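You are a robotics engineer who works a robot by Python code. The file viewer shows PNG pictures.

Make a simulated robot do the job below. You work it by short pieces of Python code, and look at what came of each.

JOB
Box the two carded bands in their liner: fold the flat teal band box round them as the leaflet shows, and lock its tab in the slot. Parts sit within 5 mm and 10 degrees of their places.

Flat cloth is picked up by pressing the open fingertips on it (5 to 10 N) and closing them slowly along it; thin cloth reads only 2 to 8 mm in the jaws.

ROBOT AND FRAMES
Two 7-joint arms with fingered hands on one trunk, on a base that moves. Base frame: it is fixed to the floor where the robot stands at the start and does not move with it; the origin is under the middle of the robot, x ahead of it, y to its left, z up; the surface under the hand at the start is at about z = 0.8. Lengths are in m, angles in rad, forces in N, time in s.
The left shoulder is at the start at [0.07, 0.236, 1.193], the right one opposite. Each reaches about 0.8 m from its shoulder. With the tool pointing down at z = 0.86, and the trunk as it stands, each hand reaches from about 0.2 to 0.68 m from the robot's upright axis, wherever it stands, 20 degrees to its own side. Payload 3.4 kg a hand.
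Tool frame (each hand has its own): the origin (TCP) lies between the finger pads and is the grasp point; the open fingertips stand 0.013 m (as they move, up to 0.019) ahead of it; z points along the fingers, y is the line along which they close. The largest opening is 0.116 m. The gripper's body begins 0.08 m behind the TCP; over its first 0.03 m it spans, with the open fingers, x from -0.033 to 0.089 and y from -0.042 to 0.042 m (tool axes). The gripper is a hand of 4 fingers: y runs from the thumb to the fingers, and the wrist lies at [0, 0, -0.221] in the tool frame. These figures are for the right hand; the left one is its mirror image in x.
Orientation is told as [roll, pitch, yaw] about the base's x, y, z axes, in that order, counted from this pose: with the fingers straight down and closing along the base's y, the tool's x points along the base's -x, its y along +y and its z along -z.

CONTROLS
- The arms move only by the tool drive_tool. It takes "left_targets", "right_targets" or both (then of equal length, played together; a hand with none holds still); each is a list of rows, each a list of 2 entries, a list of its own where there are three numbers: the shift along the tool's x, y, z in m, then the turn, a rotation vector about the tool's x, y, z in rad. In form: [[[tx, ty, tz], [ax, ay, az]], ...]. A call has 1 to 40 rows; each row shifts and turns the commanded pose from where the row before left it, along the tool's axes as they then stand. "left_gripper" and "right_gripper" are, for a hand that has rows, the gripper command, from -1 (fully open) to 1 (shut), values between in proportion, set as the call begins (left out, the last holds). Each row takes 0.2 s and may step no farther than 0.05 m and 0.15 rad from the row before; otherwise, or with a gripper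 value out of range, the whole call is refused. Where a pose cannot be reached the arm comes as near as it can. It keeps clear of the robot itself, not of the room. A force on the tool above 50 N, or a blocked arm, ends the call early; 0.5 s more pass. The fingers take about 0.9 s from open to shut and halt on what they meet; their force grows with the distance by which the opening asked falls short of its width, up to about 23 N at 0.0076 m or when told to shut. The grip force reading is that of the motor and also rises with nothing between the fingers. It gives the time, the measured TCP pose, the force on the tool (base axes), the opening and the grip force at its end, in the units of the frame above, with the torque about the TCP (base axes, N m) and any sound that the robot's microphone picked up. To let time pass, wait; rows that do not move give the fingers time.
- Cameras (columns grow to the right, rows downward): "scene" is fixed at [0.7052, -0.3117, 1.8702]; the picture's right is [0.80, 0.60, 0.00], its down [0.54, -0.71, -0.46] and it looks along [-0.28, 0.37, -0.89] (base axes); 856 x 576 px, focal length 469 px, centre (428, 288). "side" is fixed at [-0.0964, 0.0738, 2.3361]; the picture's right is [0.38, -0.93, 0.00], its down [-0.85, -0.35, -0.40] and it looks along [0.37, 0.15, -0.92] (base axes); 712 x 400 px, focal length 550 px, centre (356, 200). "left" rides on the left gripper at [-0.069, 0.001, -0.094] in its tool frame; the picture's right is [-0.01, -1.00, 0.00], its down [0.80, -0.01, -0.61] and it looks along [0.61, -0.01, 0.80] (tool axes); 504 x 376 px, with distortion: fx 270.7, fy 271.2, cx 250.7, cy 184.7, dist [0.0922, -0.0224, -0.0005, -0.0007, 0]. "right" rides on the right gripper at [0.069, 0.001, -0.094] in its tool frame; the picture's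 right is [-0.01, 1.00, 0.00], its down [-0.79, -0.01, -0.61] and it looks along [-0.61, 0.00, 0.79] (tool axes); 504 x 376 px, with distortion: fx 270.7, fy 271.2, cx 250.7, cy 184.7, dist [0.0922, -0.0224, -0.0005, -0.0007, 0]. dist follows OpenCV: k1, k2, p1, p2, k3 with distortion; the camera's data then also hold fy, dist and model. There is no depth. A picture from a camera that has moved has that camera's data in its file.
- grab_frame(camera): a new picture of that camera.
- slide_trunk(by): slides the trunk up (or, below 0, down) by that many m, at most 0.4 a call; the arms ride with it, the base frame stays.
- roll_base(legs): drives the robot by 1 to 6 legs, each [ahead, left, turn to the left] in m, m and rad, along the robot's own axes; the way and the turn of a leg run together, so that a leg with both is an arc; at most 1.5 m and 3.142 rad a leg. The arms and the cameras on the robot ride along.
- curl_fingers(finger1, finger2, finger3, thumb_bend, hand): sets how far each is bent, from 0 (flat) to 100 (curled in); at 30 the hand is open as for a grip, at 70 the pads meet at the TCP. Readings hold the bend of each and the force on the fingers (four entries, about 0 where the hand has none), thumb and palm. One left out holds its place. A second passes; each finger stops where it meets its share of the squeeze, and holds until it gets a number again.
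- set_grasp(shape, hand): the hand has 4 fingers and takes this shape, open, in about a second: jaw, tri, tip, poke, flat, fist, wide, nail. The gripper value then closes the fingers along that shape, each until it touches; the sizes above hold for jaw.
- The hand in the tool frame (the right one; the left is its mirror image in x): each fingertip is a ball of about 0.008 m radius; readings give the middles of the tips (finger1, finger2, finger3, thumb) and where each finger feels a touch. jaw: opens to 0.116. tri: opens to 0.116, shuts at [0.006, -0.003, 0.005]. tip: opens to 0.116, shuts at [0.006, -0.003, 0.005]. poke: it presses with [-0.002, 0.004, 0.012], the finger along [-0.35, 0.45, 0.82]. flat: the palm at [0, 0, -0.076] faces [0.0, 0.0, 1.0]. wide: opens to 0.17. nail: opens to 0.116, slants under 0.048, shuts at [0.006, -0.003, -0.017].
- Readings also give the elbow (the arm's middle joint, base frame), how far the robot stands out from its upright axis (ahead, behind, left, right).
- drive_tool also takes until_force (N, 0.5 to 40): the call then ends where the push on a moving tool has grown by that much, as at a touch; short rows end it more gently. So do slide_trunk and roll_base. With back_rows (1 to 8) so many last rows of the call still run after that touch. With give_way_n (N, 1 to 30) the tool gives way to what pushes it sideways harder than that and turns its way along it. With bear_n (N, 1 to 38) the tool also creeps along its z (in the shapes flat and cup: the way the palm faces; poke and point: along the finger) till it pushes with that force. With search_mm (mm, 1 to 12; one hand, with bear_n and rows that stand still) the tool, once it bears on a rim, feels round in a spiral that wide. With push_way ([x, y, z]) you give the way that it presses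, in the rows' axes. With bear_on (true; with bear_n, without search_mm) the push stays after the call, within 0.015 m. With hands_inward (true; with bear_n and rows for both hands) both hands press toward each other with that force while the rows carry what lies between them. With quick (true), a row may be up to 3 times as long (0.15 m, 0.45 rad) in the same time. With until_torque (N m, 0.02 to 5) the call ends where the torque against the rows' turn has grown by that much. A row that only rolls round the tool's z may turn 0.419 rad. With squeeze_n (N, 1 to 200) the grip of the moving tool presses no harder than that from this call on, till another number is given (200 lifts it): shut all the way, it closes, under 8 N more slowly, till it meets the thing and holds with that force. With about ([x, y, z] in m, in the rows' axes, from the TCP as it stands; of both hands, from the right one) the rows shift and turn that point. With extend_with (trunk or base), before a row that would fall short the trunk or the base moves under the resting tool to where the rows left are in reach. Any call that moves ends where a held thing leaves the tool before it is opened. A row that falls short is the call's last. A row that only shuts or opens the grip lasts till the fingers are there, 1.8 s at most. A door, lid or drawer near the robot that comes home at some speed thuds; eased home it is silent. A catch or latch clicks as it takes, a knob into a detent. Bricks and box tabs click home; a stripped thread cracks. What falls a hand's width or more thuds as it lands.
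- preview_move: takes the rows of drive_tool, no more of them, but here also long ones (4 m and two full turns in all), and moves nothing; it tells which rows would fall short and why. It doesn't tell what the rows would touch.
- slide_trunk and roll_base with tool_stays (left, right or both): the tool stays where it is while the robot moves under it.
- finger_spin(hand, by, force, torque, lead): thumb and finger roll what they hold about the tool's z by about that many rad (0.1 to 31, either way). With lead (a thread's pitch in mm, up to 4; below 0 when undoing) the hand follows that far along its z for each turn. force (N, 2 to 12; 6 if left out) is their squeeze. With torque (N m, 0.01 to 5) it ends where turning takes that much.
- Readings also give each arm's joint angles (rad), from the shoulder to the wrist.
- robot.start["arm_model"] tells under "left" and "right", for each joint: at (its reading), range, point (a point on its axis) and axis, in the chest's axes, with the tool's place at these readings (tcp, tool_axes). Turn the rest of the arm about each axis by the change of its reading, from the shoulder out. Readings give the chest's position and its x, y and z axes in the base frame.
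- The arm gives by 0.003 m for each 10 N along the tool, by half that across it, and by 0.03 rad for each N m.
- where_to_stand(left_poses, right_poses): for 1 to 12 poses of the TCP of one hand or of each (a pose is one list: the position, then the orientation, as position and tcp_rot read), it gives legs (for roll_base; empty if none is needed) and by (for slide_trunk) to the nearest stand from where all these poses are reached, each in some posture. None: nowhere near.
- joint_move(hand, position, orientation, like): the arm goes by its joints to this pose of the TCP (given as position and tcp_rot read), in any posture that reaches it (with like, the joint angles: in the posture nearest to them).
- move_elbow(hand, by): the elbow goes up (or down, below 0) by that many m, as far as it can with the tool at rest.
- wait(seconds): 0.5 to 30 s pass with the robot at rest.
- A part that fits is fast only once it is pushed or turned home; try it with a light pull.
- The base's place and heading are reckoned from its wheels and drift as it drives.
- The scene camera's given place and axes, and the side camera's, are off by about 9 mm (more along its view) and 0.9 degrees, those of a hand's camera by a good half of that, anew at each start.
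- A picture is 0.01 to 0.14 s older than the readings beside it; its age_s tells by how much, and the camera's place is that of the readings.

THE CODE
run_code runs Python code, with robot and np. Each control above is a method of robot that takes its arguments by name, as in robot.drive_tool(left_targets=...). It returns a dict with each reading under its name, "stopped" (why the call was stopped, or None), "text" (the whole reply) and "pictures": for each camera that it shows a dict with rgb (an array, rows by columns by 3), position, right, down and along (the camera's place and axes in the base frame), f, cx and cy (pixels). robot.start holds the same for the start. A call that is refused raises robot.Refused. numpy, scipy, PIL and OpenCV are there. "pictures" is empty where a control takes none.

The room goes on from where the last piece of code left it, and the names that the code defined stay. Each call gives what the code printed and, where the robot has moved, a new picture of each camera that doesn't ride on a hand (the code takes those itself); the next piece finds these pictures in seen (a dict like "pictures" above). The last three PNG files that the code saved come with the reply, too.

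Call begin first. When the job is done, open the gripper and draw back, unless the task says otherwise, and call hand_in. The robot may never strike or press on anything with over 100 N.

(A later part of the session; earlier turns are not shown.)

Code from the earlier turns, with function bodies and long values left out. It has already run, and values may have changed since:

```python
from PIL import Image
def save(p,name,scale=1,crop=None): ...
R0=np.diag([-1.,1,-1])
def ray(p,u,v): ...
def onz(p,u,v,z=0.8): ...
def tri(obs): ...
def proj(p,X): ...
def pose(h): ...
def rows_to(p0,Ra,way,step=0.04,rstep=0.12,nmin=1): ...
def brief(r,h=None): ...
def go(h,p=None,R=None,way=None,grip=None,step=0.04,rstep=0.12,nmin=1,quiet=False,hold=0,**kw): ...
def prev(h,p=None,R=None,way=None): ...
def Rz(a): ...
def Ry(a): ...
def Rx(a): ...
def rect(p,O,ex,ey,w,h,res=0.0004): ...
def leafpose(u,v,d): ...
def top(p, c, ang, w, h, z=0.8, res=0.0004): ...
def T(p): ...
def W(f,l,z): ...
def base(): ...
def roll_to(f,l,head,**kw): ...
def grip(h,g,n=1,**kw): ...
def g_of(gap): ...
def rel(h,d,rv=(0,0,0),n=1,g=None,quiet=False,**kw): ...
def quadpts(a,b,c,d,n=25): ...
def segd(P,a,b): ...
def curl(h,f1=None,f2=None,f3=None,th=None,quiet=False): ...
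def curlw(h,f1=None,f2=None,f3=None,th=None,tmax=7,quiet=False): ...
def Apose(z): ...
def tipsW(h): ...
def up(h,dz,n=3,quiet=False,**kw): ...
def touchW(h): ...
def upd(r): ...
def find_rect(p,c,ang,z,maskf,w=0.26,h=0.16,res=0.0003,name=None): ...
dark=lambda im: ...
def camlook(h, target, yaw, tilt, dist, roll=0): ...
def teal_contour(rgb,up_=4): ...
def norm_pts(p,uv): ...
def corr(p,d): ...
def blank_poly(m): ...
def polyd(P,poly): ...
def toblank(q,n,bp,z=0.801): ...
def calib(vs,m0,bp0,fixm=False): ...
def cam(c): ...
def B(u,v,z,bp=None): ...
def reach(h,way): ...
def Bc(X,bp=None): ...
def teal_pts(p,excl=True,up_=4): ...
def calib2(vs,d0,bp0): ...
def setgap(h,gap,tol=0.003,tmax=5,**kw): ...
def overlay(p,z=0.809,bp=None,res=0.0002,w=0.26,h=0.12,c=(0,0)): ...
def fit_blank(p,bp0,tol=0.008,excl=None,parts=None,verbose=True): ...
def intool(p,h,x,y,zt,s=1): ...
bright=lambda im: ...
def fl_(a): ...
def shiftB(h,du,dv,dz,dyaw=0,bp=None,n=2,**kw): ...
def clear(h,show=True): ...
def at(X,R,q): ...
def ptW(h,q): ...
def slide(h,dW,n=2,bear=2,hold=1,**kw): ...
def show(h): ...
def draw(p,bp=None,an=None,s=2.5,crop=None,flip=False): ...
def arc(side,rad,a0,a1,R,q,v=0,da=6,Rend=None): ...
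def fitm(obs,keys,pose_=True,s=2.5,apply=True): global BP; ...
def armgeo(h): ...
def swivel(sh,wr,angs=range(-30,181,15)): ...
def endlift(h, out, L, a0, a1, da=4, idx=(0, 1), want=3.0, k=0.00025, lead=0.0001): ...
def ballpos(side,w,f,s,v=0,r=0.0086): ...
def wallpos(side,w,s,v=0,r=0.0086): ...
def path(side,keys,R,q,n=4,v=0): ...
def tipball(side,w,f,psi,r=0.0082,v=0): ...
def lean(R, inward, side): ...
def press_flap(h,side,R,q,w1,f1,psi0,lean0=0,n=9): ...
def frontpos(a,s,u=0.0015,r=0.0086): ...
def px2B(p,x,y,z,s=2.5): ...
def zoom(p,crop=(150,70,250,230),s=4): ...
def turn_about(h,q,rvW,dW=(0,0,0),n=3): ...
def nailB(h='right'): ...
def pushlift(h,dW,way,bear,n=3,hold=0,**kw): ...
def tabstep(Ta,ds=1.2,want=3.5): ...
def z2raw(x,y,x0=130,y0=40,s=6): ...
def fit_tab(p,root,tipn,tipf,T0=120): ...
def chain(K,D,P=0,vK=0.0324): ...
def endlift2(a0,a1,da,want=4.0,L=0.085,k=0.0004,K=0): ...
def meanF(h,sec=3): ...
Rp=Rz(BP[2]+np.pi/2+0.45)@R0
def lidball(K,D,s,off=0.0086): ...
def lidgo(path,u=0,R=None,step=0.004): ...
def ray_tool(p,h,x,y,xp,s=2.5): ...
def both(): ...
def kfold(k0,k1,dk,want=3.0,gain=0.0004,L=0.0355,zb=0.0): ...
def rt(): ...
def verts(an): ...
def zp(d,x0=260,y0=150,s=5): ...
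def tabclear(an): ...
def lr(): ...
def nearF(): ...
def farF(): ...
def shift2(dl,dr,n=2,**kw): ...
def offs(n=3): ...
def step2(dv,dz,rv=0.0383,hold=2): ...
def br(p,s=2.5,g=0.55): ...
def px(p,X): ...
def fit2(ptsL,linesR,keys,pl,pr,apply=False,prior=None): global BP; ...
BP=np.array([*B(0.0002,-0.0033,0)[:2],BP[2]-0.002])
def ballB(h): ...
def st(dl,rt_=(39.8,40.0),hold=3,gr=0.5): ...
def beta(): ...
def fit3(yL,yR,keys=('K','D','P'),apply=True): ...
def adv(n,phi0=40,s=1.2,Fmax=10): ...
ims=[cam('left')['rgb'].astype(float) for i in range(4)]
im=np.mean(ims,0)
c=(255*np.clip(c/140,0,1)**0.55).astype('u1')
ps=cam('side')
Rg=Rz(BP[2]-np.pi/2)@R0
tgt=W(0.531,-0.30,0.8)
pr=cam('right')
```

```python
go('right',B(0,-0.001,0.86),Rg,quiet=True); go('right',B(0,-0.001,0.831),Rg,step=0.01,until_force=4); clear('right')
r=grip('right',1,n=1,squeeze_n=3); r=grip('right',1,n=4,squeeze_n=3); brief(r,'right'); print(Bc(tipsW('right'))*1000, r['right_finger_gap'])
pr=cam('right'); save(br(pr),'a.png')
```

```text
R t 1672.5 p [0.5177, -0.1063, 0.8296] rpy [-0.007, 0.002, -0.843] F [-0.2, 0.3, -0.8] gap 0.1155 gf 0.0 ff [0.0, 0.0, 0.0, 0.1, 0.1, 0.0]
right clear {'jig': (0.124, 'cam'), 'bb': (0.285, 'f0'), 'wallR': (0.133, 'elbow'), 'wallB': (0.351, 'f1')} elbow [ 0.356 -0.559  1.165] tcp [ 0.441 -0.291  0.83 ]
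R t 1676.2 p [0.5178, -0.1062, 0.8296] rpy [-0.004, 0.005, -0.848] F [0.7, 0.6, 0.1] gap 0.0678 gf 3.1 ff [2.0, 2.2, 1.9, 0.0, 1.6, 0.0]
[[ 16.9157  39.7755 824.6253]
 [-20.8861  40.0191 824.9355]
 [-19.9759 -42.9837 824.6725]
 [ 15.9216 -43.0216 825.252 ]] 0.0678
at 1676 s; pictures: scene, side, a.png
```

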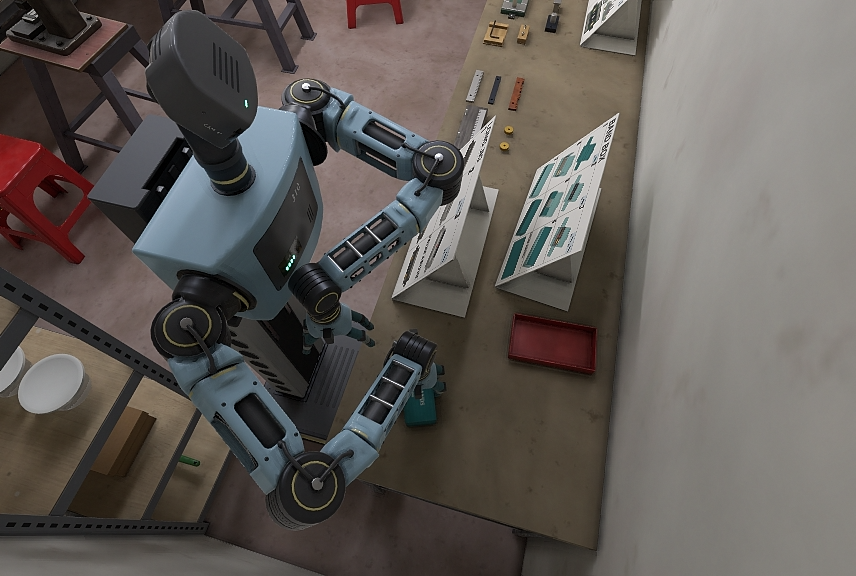

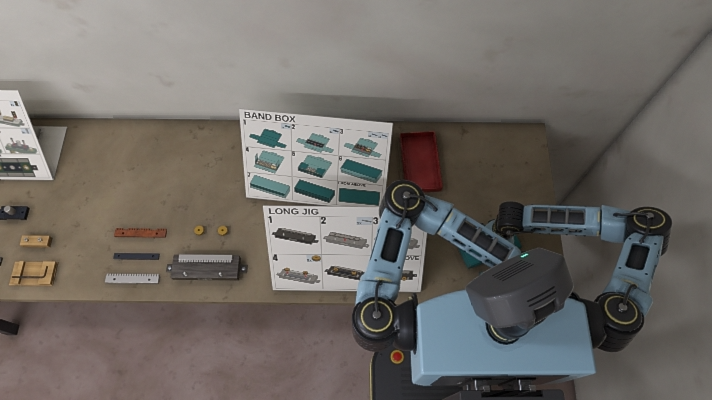

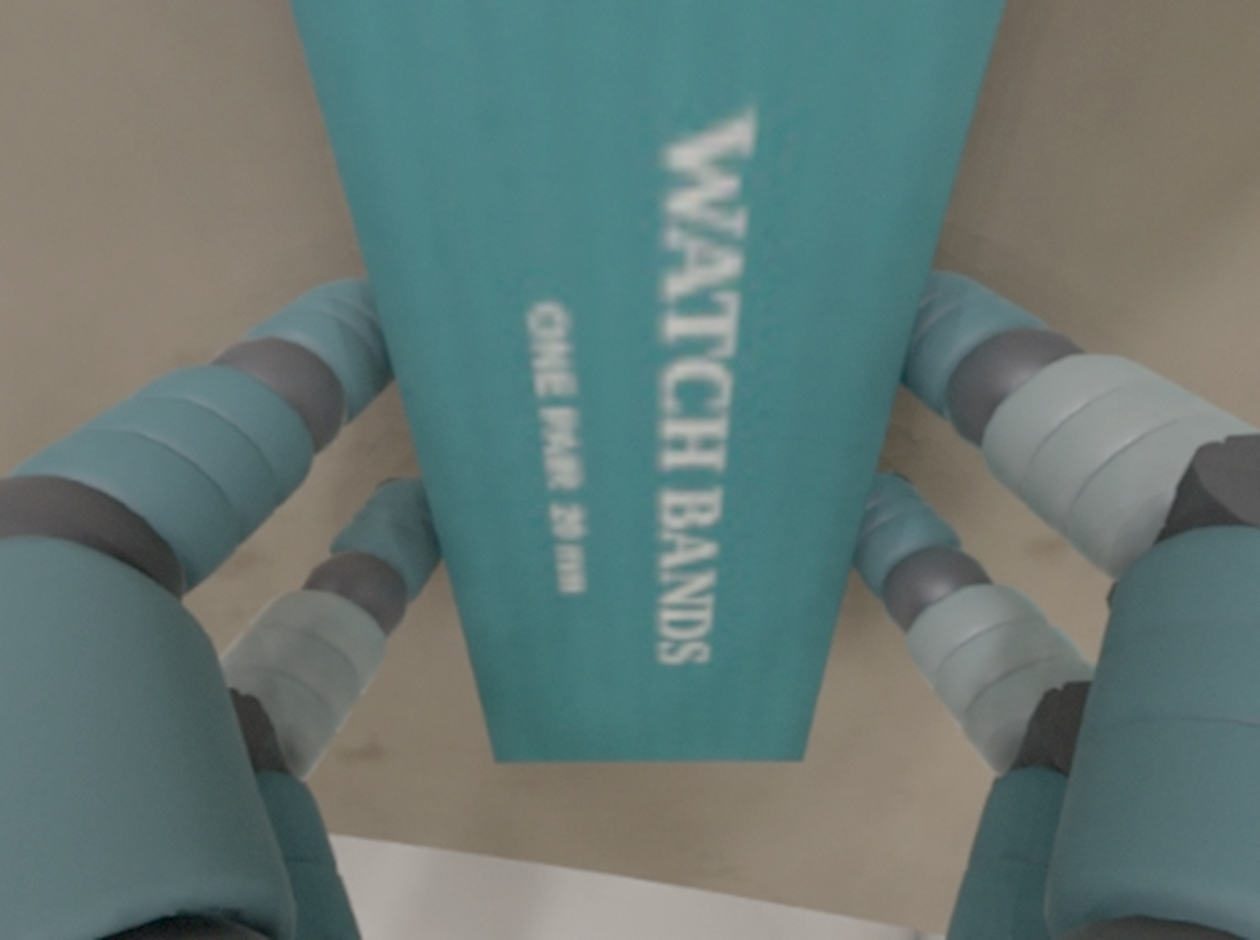

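```python
d=tgt-B(0,0,0.8)
for k in range(3):
    p,R=pose('right'); r=rel('right',R.T@(d/3),[0,0,0],n=8,quiet=True); brief(r,'right')
    hs=[l for l in r['text'].split('\n') if 'heard' in l]
    if r['stopped'] or hs: print(r['stopped'],hs); break
clear('right')
meanF('right',1)
pr=cam('right'); save(br(pr),'a.png')
```

```text
R t 1678.2 p [0.5477, -0.0983, 0.83] rpy [-0.006, 0.004, -0.844] F [-0.3, -0.3, 0.1] gap 0.0674 gf 2.5 ff [1.9, 2.2, 2.4, 0.1, 1.7, 0.1]
R t 1680.3 p [0.5748, -0.0897, 0.8307] rpy [-0.006, 0.004, -0.844] F [0.0, -0.3, -0.6] gap 0.0674 gf 3.4 ff [1.7, 2.2, 2.3, 0.0, 1.8, 0.0]
R t 1682.3 p [0.6033, -0.0835, 0.8308] rpy [-0.007, 0.003, -0.846] F [-0.7, 0.2, 0.7] gap 0.0674 gf 3.3 ff [1.8, 1.9, 2.3, 0.1, 1.9, 0.0]
right clear {'jig': (0.163, 'cam'), 'bb': (0.258, 'cam'), 'wallR': (0.155, 'elbow'), 'wallB': (0.279, 'wrist')} elbow [ 0.373 -0.537  1.169] tcp [ 0.529 -0.302  0.831]
t 1683.3 right [-0.42 -0.16  0.14] [1.8, 2.1, 2.1, 0.0, 1.8, 0.0] left [-0.04 -0.03 -0.03] [0.0, 0.0, 0.1, 0.0, 0.1, 0.0]
at 1683 s; pictures: scene, side, a.png
```

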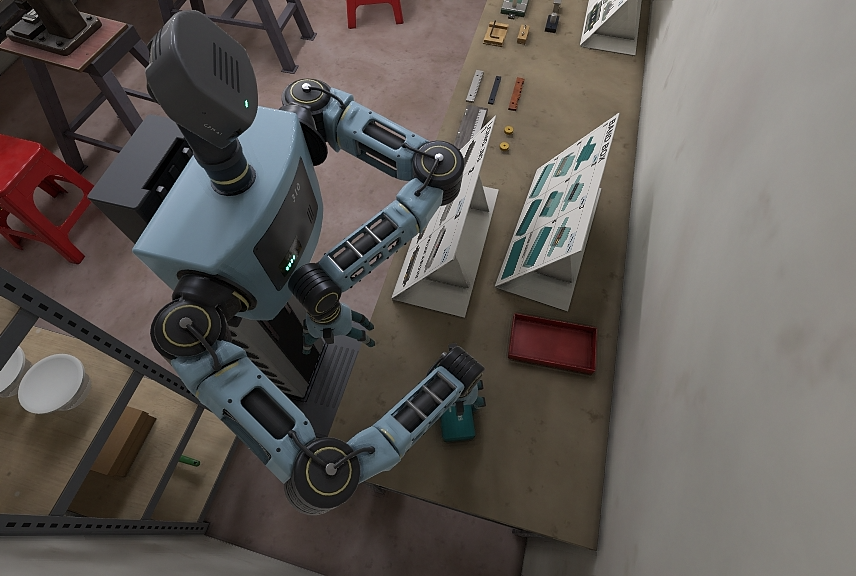

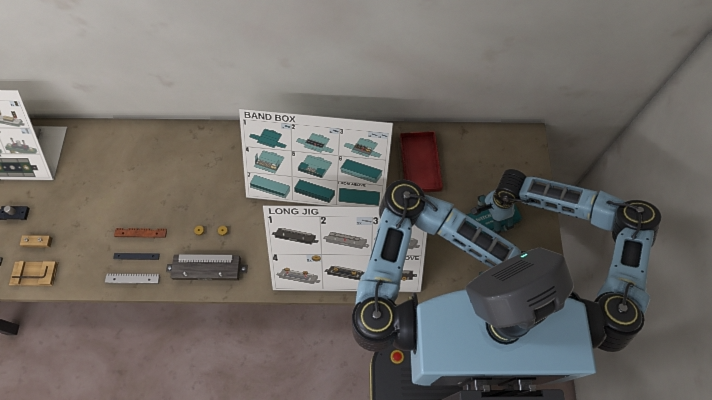

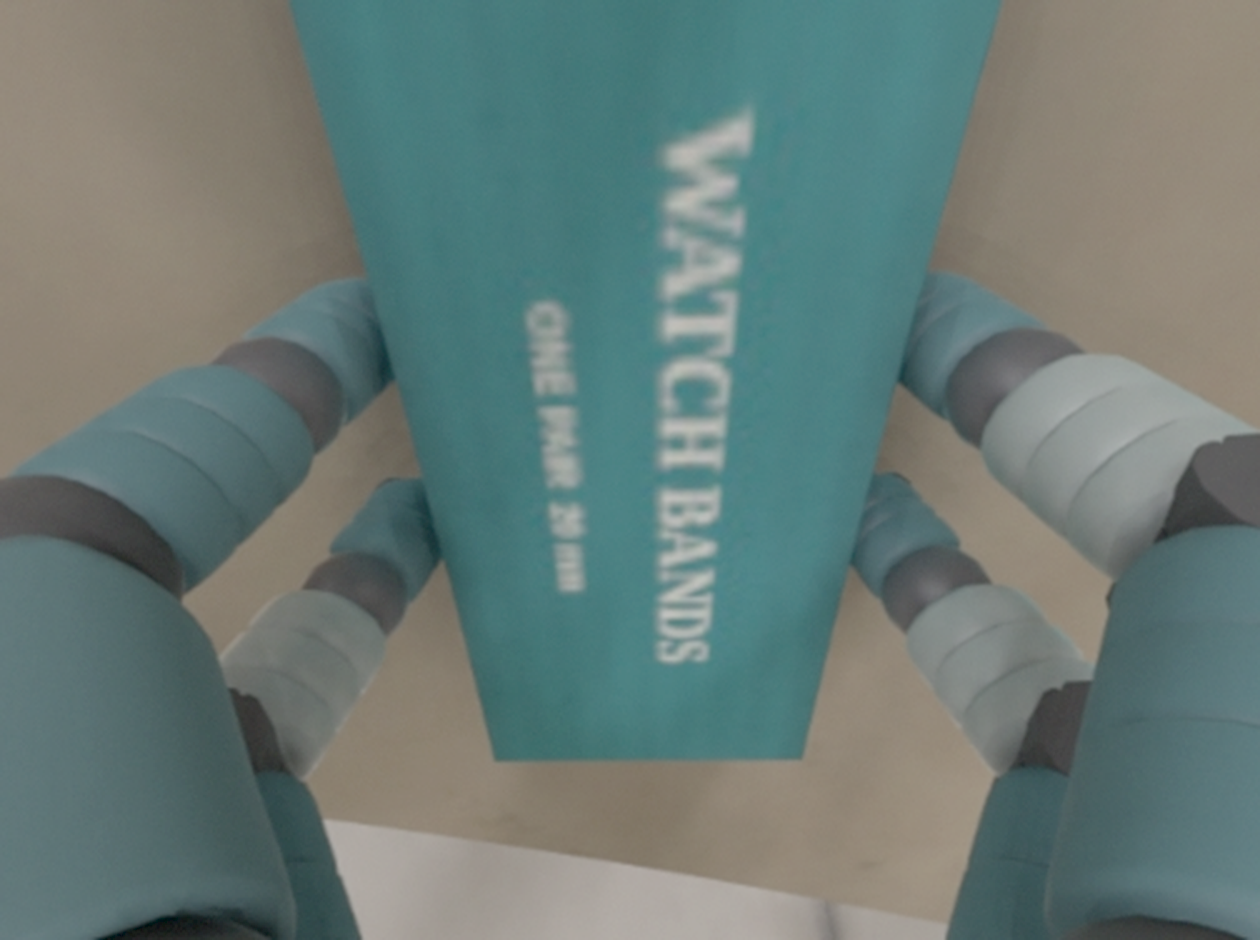

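```python
r=grip('right',-1,n=5); brief(r,'right')
BP=np.array([tgt[0]-0.0005,tgt[1]-0.001,BP[2]])
go('right',B(0,-0.001,0.88),Rg,step=0.015); 
way=[(B(0.0,-0.05,0.92),Rg),(B(0.09,-0.115,0.885),Rg)]
print(reach('right',way)); print(Bc(tipsW('left'))*1000)
go('right',B(0.0,-0.085,0.895),Rg); clear('right')
pr=cam('right'); save(br(pr),'a.png'); save(draw(pr),'b.png')
```

```text
R t 1685.2 p [0.6032, -0.0833, 0.8311] rpy [-0.003, 0.003, -0.847] F [-0.6, 0.2, -0.2] gap 0.1149 gf 0.2 ff [0.0, 0.1, 0.0, 0.1, 0.1, 0.1]
R t 1686.6 p [0.6045, -0.0819, 0.8793] rpy [0.003, -0.006, -0.845] F [0.1, 0.4, 0.0] gap 0.1149 gf 0.0 ff [0.0, 0.0, 0.0, 0.0, 0.0, 0.0]
True
[[ 136.4451 -303.9627  956.0914]
 [  97.5668 -302.654   955.9749]
 [ 102.0167 -171.1276  956.2086]
 [ 140.5048 -172.0256  956.9243]]
R t 1687.9 p [0.54, -0.1383, 0.8969] rpy [0.0, -0.005, -0.853] F [-0.1, -0.3, 0.7] gap 0.1149 gf 0.1 ff [0.0, 0.1, 0.1, 0.0, 0.1, 0.0]
right clear {'jig': (0.157, 'cam'), 'bb': (0.322, 'f0'), 'wallR': (0.093, 'elbow'), 'wallB': (0.341, 'f1')} elbow [ 0.335 -0.599  1.198] tcp [ 0.45  -0.329  0.897]
at 1688 s; pictures: scene, side, a.png, b.png
```

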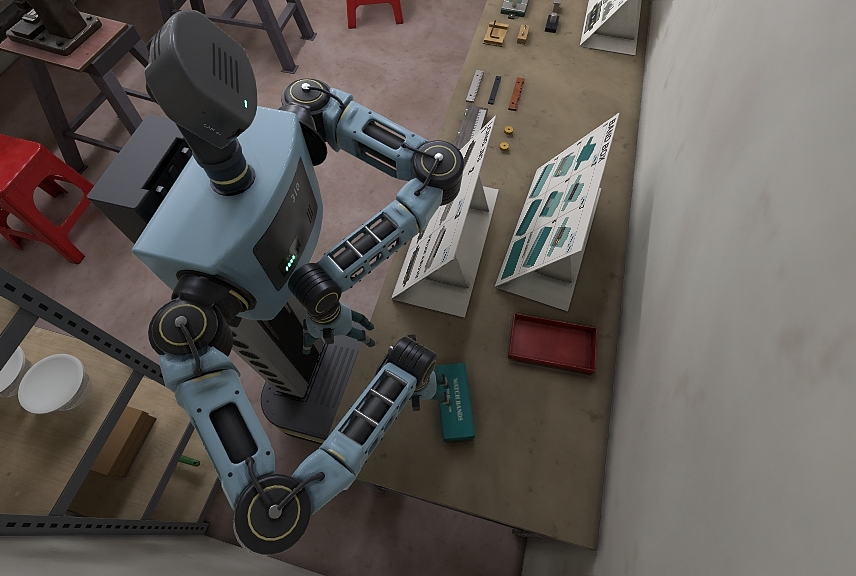

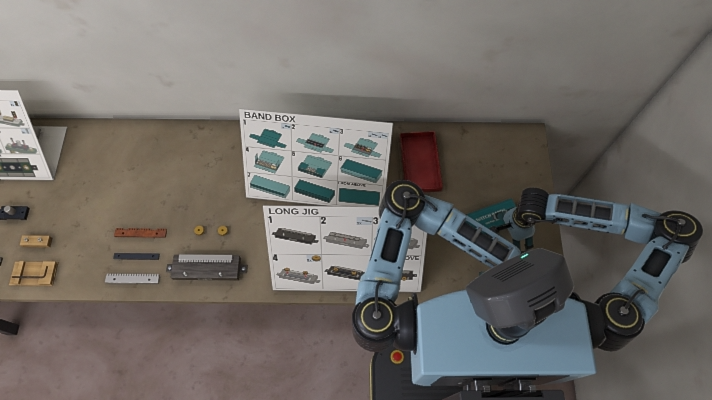

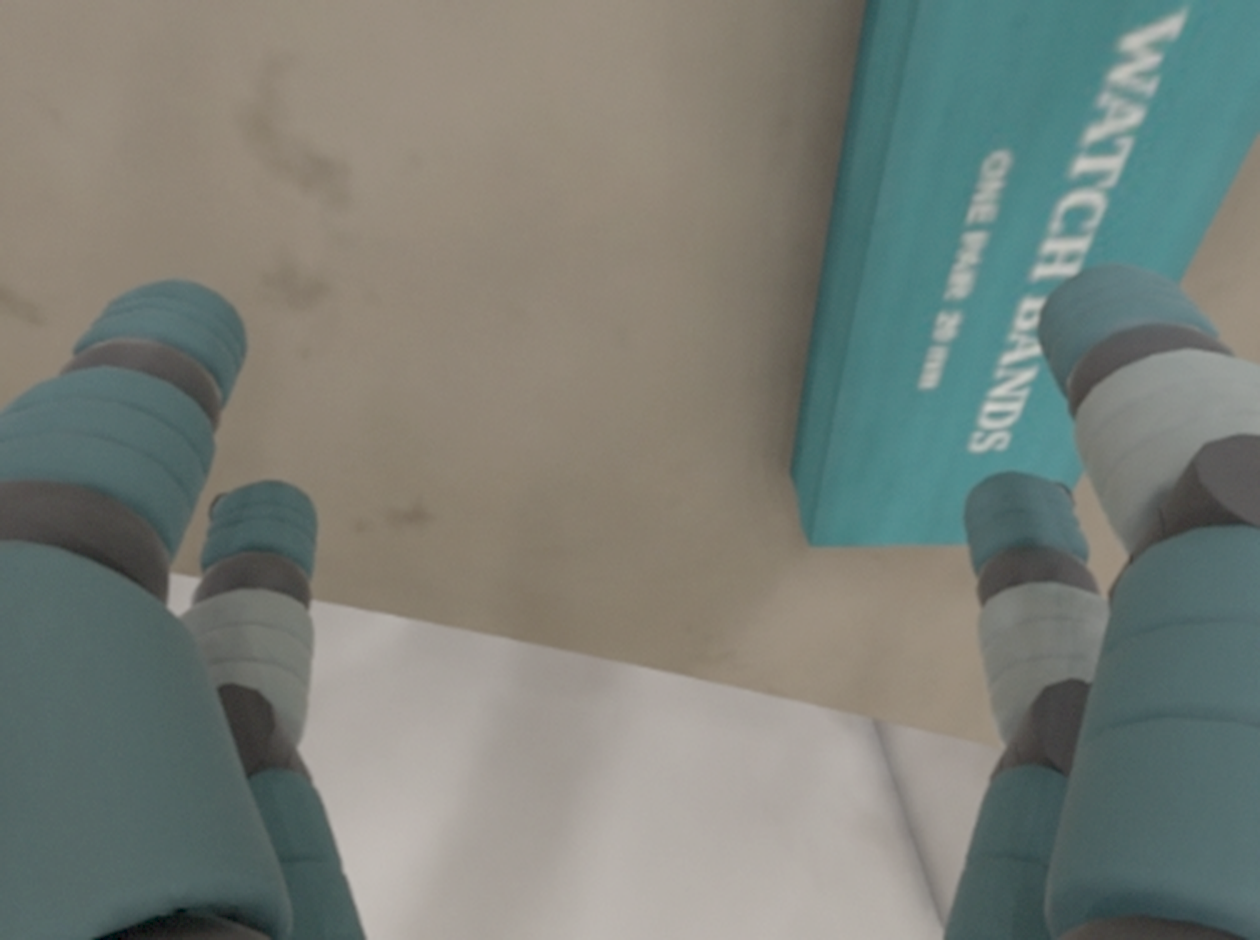

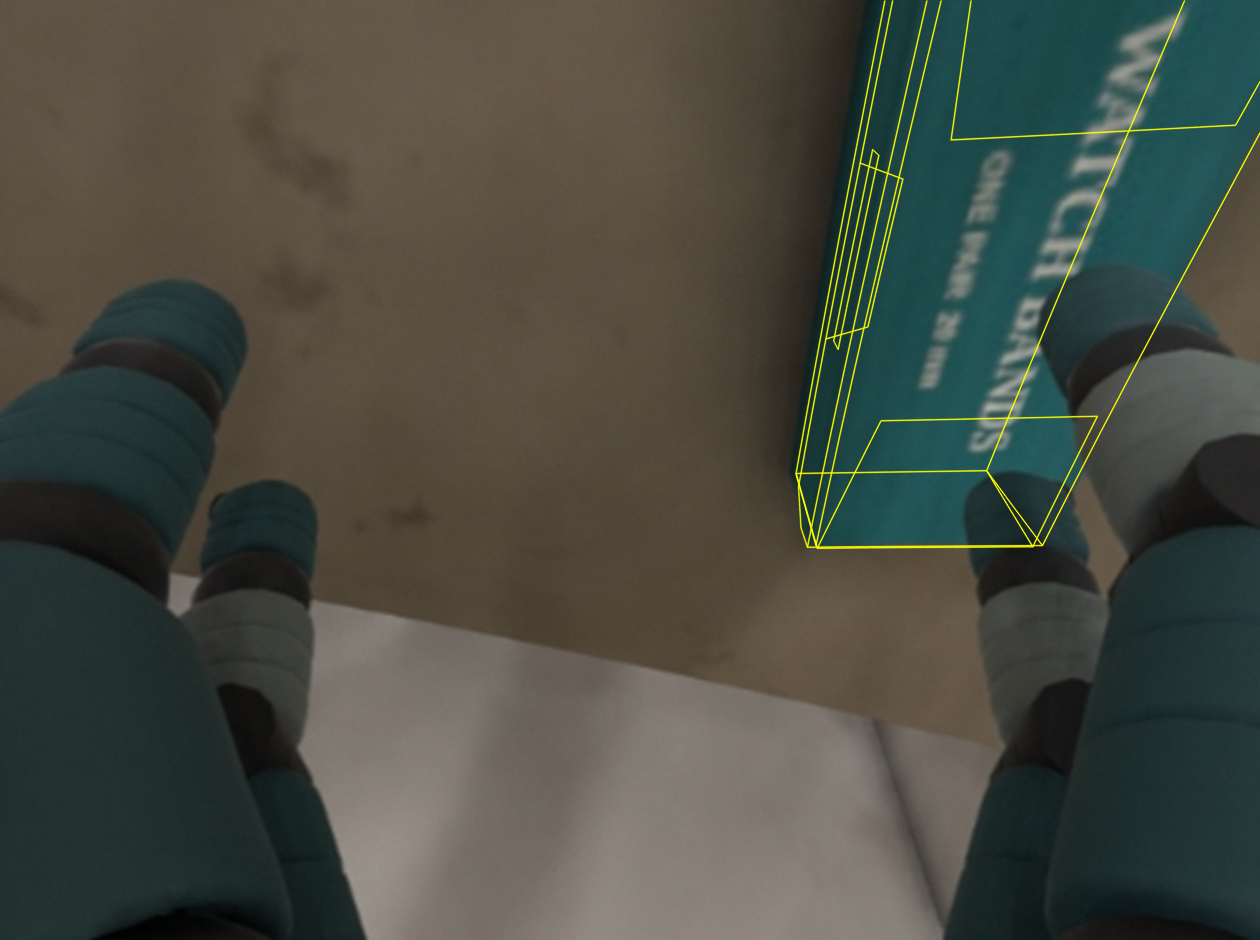

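```python
go('right',B(-0.02,0.0,0.99),Rg); clear('right')
Rw=Rz(BP[2]+np.pi/2+0.75)@R0
way=[(B(0.07,-0.19,0.92),Rz(BP[2]+2.0)@R0),(B(0.06,-0.135,0.875),Rw)]
if reach('left',way):
    go('left',way=way[:1]); c=clear('left')
    if c>0.04:
        go('left',way=way[1:]); clear('left')
ims=[cam('left') for i in range(3)]; pl=ims[-1]; pl2=dict(pl); pl2['rgb']=np.mean([p['rgb'] for p in ims],0).astype('u1')
save(np.ascontiguousarray(br(pl2)[::-1,::-1]),'a.png'); save(draw(pl),'b.png')
```

```text
R t 1689.3 p [0.6165, -0.0975, 0.9882] rpy [-0.001, 0.008, -0.854] F [0.6, -0.3, 0.2] gap 0.1149 gf 0.2 ff [0.1, 0.0, 0.1, 0.0, 0.0, 0.0]
right clear {'jig': (0.154, 'cam'), 'bb': (0.295, 'cam'), 'wallR': (0.12, 'elbow'), 'wallB': (0.255, 'f1')} elbow [ 0.362 -0.572  1.237] tcp [ 0.536 -0.32   0.988]
L t 1690.5 p [0.4146, -0.153, 0.919] rpy [0.0, 0.002, 2.719] F [0.2, 0.1, 0.2] gap 0.1161 gf 0.1 ff [0.0, 0.0, 0.0, 0.0, 0.1, 0.1]
left clear {'jig': (0.06, 'elbow'), 'bb': (0.252, 'elbow'), 'wallR': (0.392, 'f1'), 'wallB': (0.4, 'elbow')} elbow [ 0.404 -0.006  1.187] tcp [ 0.328 -0.296  0.919]
L t 1691.7 p [0.4623, -0.1274, 0.8747] rpy [0.007, -0.001, 3.048] F [-0.6, 0.4, -0.1] gap 0.1161 gf 0.2 ff [0.1, 0.1, 0.1, 0.1, 0.0, 0.0]
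left clear {'jig': (0.042, 'elbow'), 'bb': (0.242, 'elbow'), 'wallR': (0.39, 'f1'), 'wallB': (0.401, 'elbow')} elbow [0.403 0.01  1.166] tcp [ 0.382 -0.29   0.875]
at 1692 s; pictures: scene, side, a.png, b.png
```

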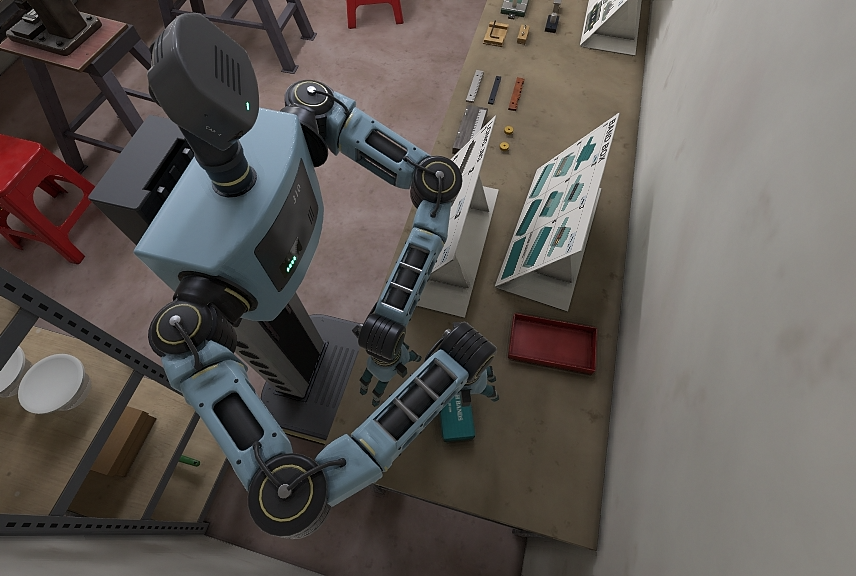

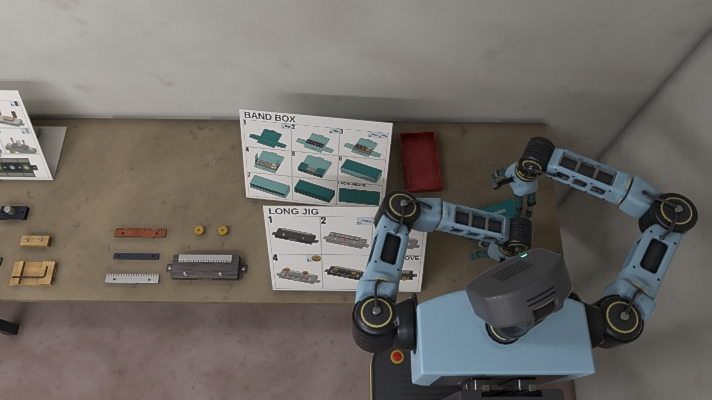

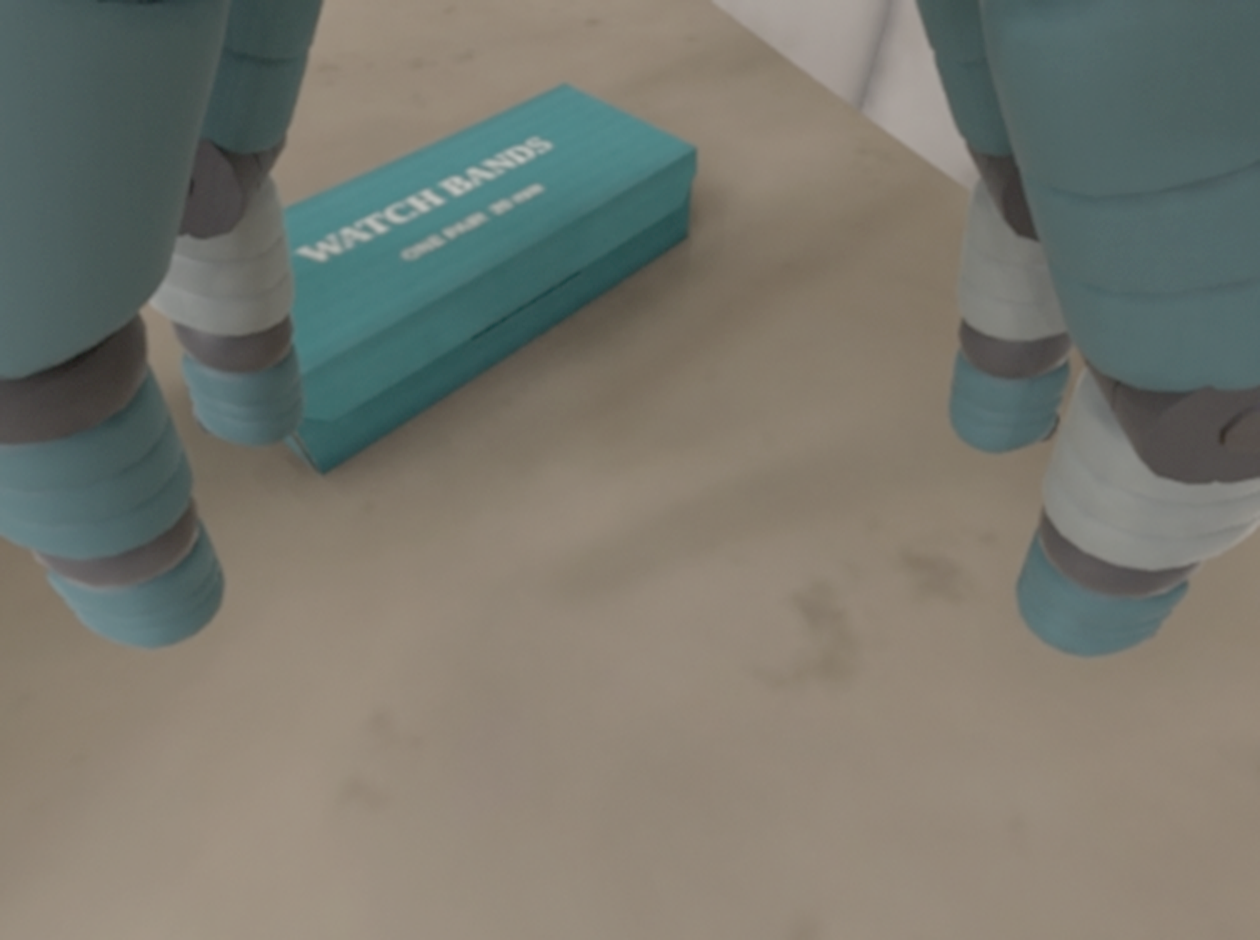

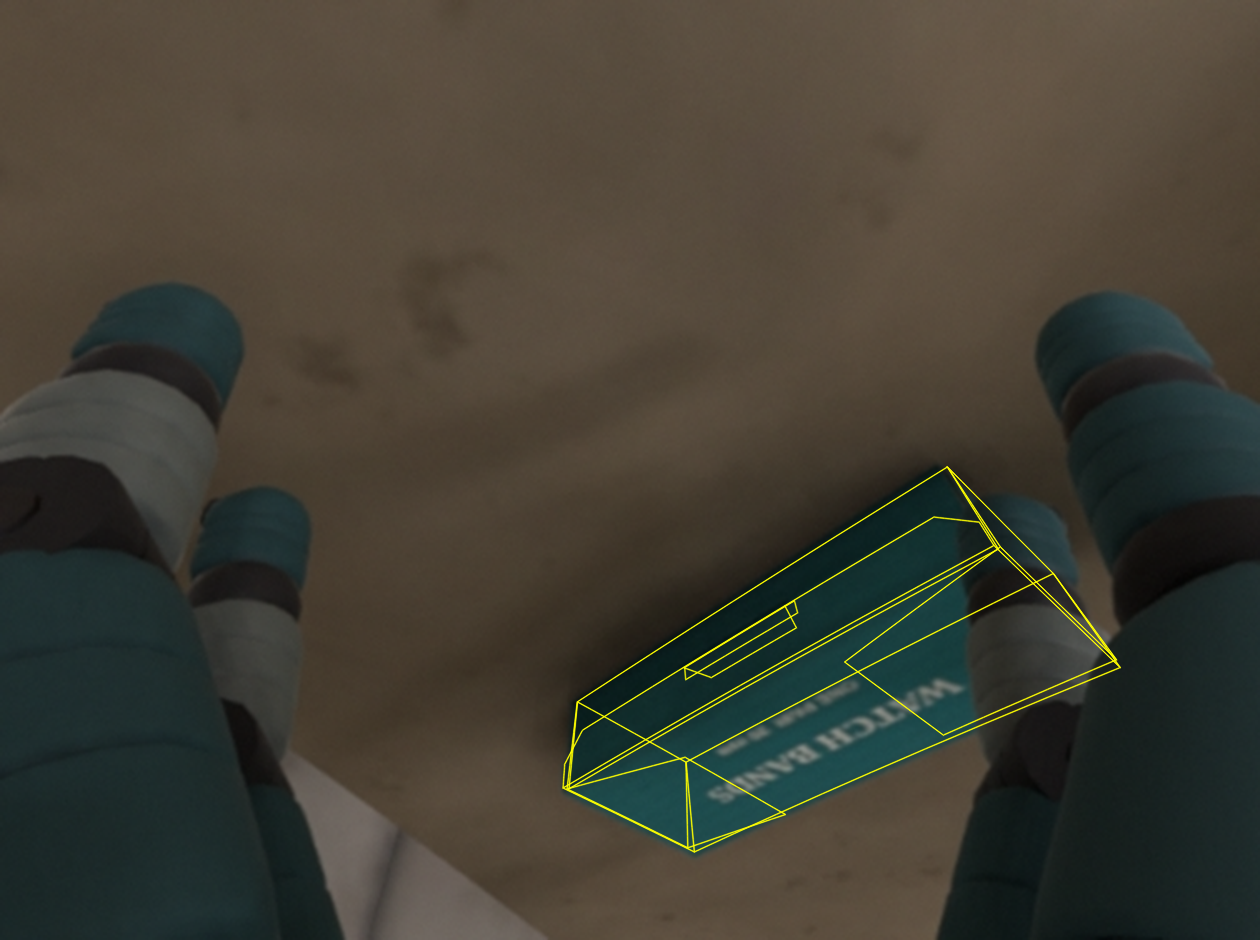

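```python
go('left',B(0.08,-0.2,0.96),Rz(BP[2]+2.0)@R0); clear('left')
upd(robot.slide_trunk(by=0.08)); clear('left'); clear('right')
r=upd(robot.wait(seconds=15)); print([l for l in r['text'].split('\n') if 'heard' in l], r['left_finger_gap'], r['right_finger_gap'])
s0=robot.start['pictures']; a=cam('scene'); b=cam('side')
save(np.hstack([s0['scene']['rgb'][:,330:680],a['rgb'][:,330:680]]),'a.png',1.7)
save(np.vstack([s0['side']['rgb'][90:320],b['rgb'][90:320]]),'b.png',1.8)
pr=cam('right'); save(br(pr),'c.png')
```

```text
L t 1692.9 p [0.4018, -0.154, 0.9602] rpy [-0.008, 0.002, 2.717] F [0.5, 0.9, 0.4] gap 0.1161 gf 0.0 ff [0.1, 0.0, 0.0, 0.0, 0.0, 0.0]
left clear {'jig': (0.079, 'elbow'), 'bb': (0.26, 'elbow'), 'wallR': (0.396, 'f1'), 'wallB': (0.398, 'elbow')} elbow [ 0.406 -0.005  1.209] tcp [ 0.316 -0.292  0.96 ]
left clear {'jig': (0.153, 'elbow'), 'bb': (0.298, 'elbow'), 'wallR': (0.395, 'f1'), 'wallB': (0.395, 'elbow')} elbow [ 0.409 -0.002  1.289] tcp [ 0.314 -0.293  1.04 ]
right clear {'jig': (0.176, 'cam'), 'bb': (0.299, 'f0'), 'wallR': (0.121, 'elbow'), 'wallB': (0.255, 'f1')} elbow [ 0.365 -0.571  1.315] tcp [ 0.536 -0.32   1.066]
[] 0.1161 0.1149
at 1710 s; pictures: scene, side, a.png, b.png, c.png
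```

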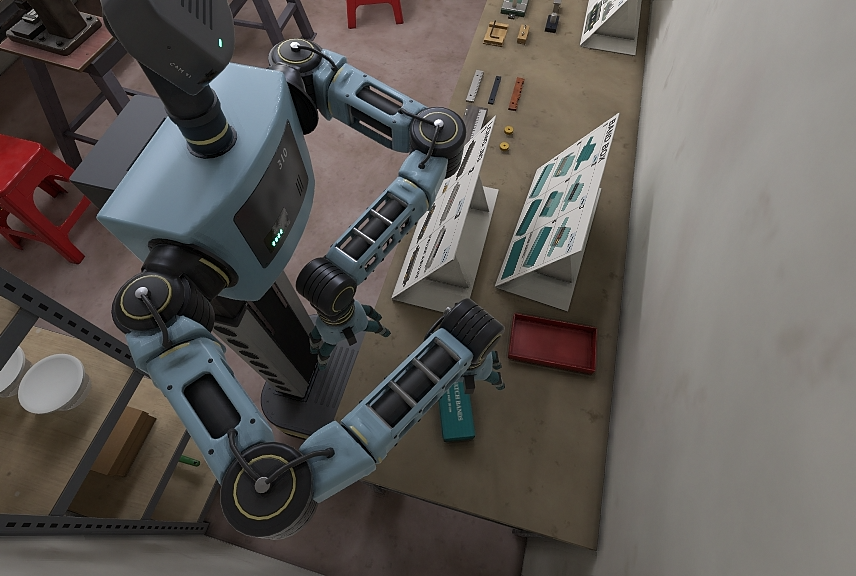

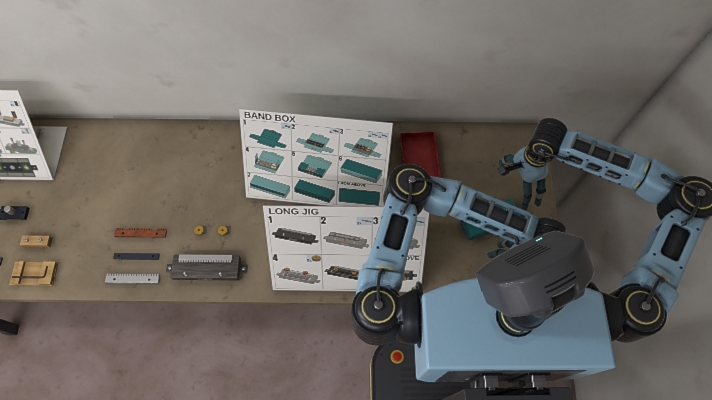

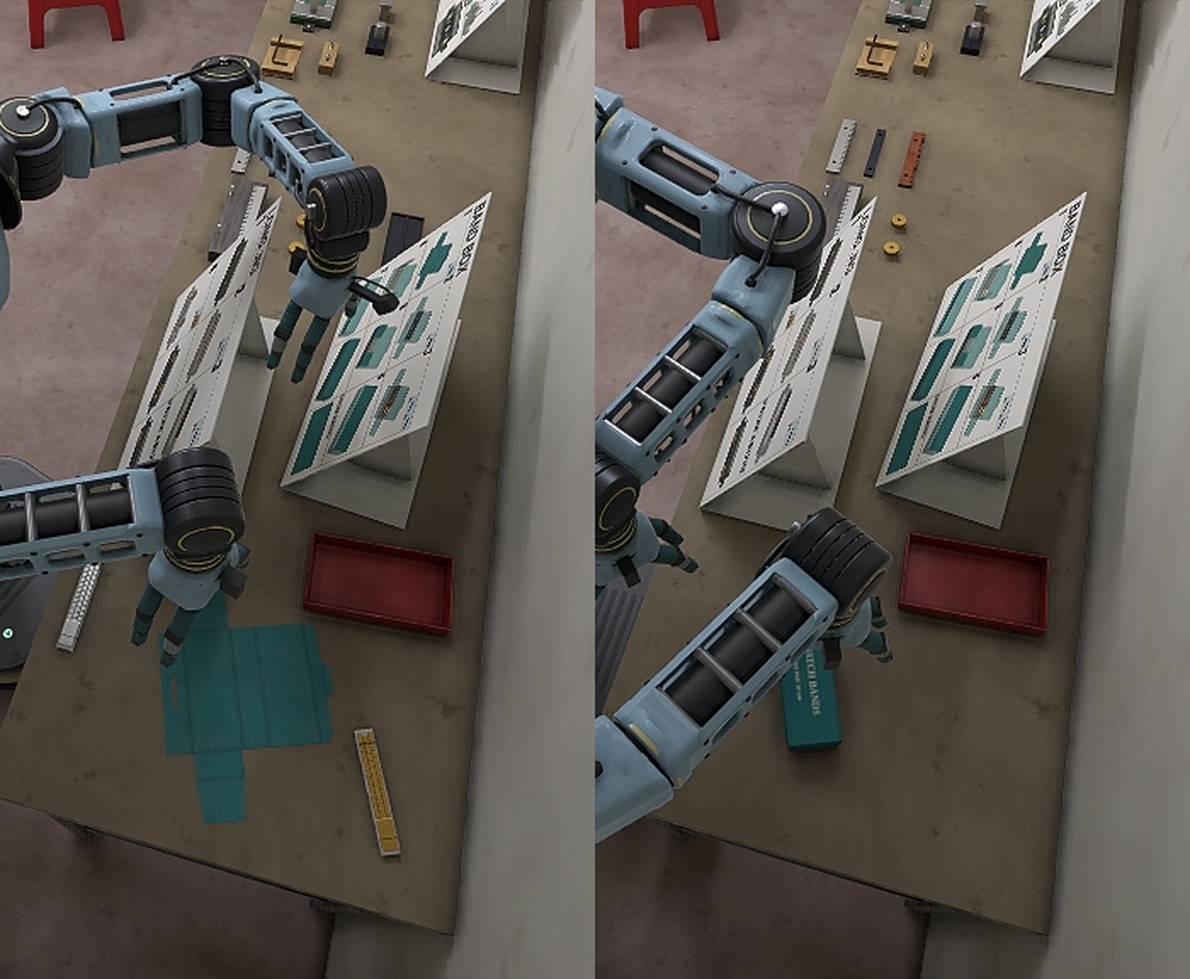

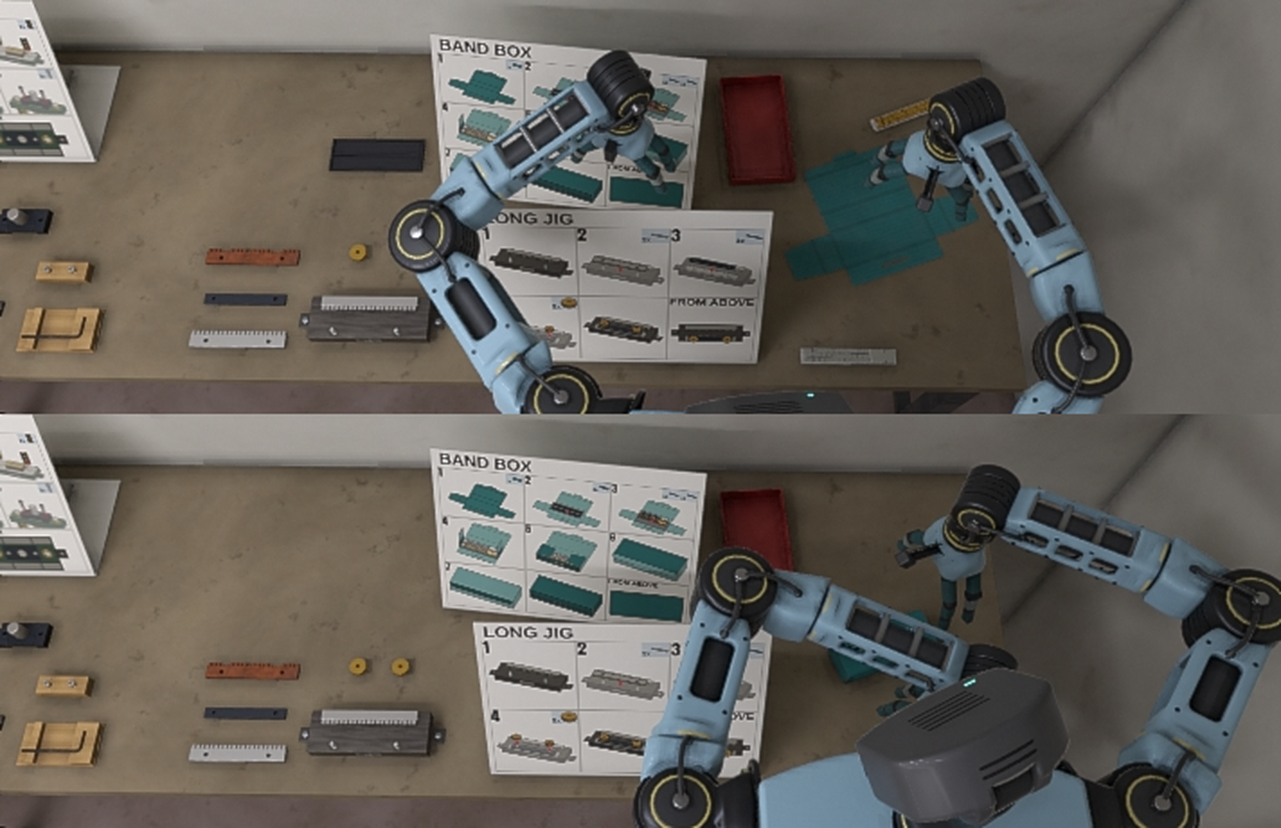

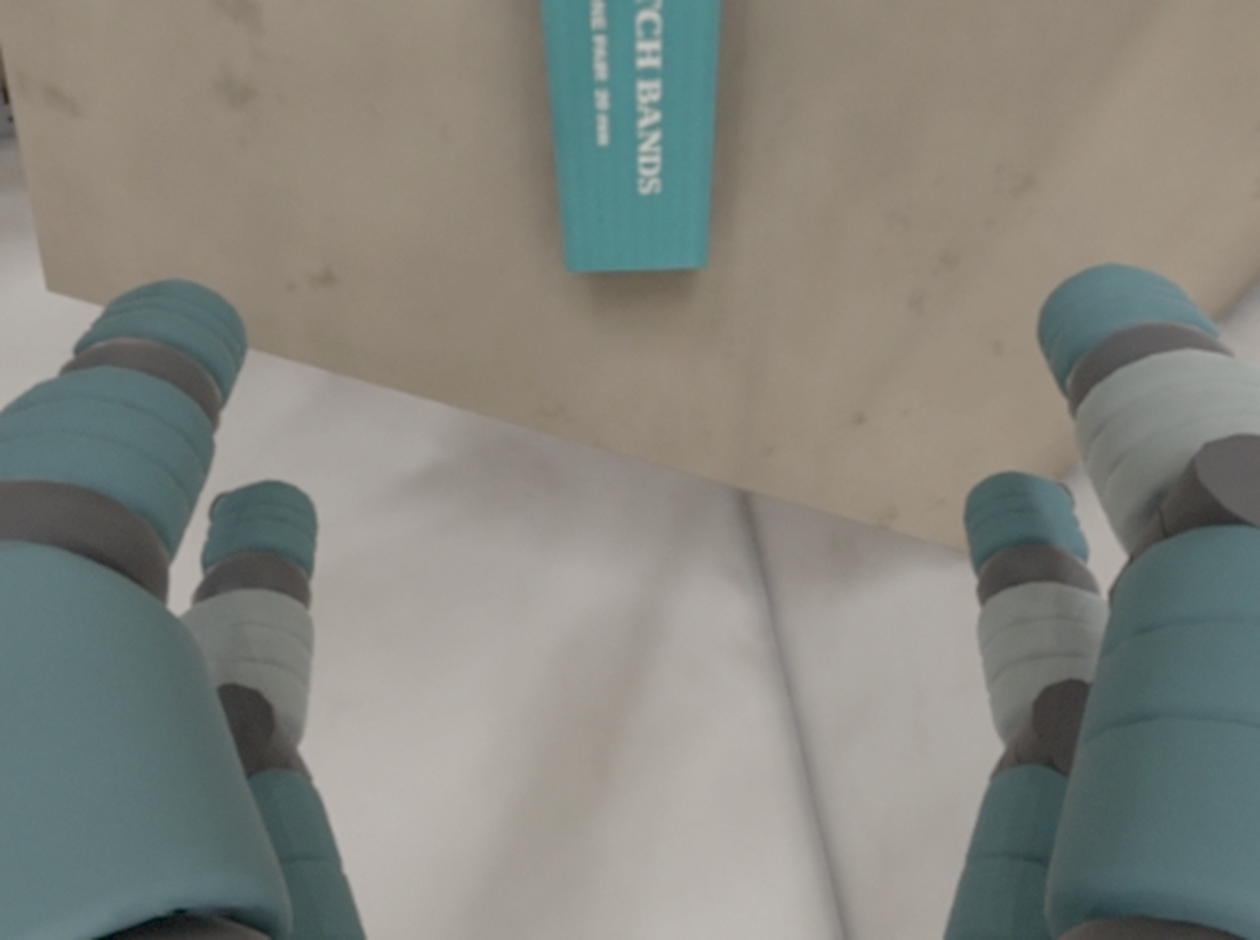

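Request:
hand_in()

```text
Handed in.
```

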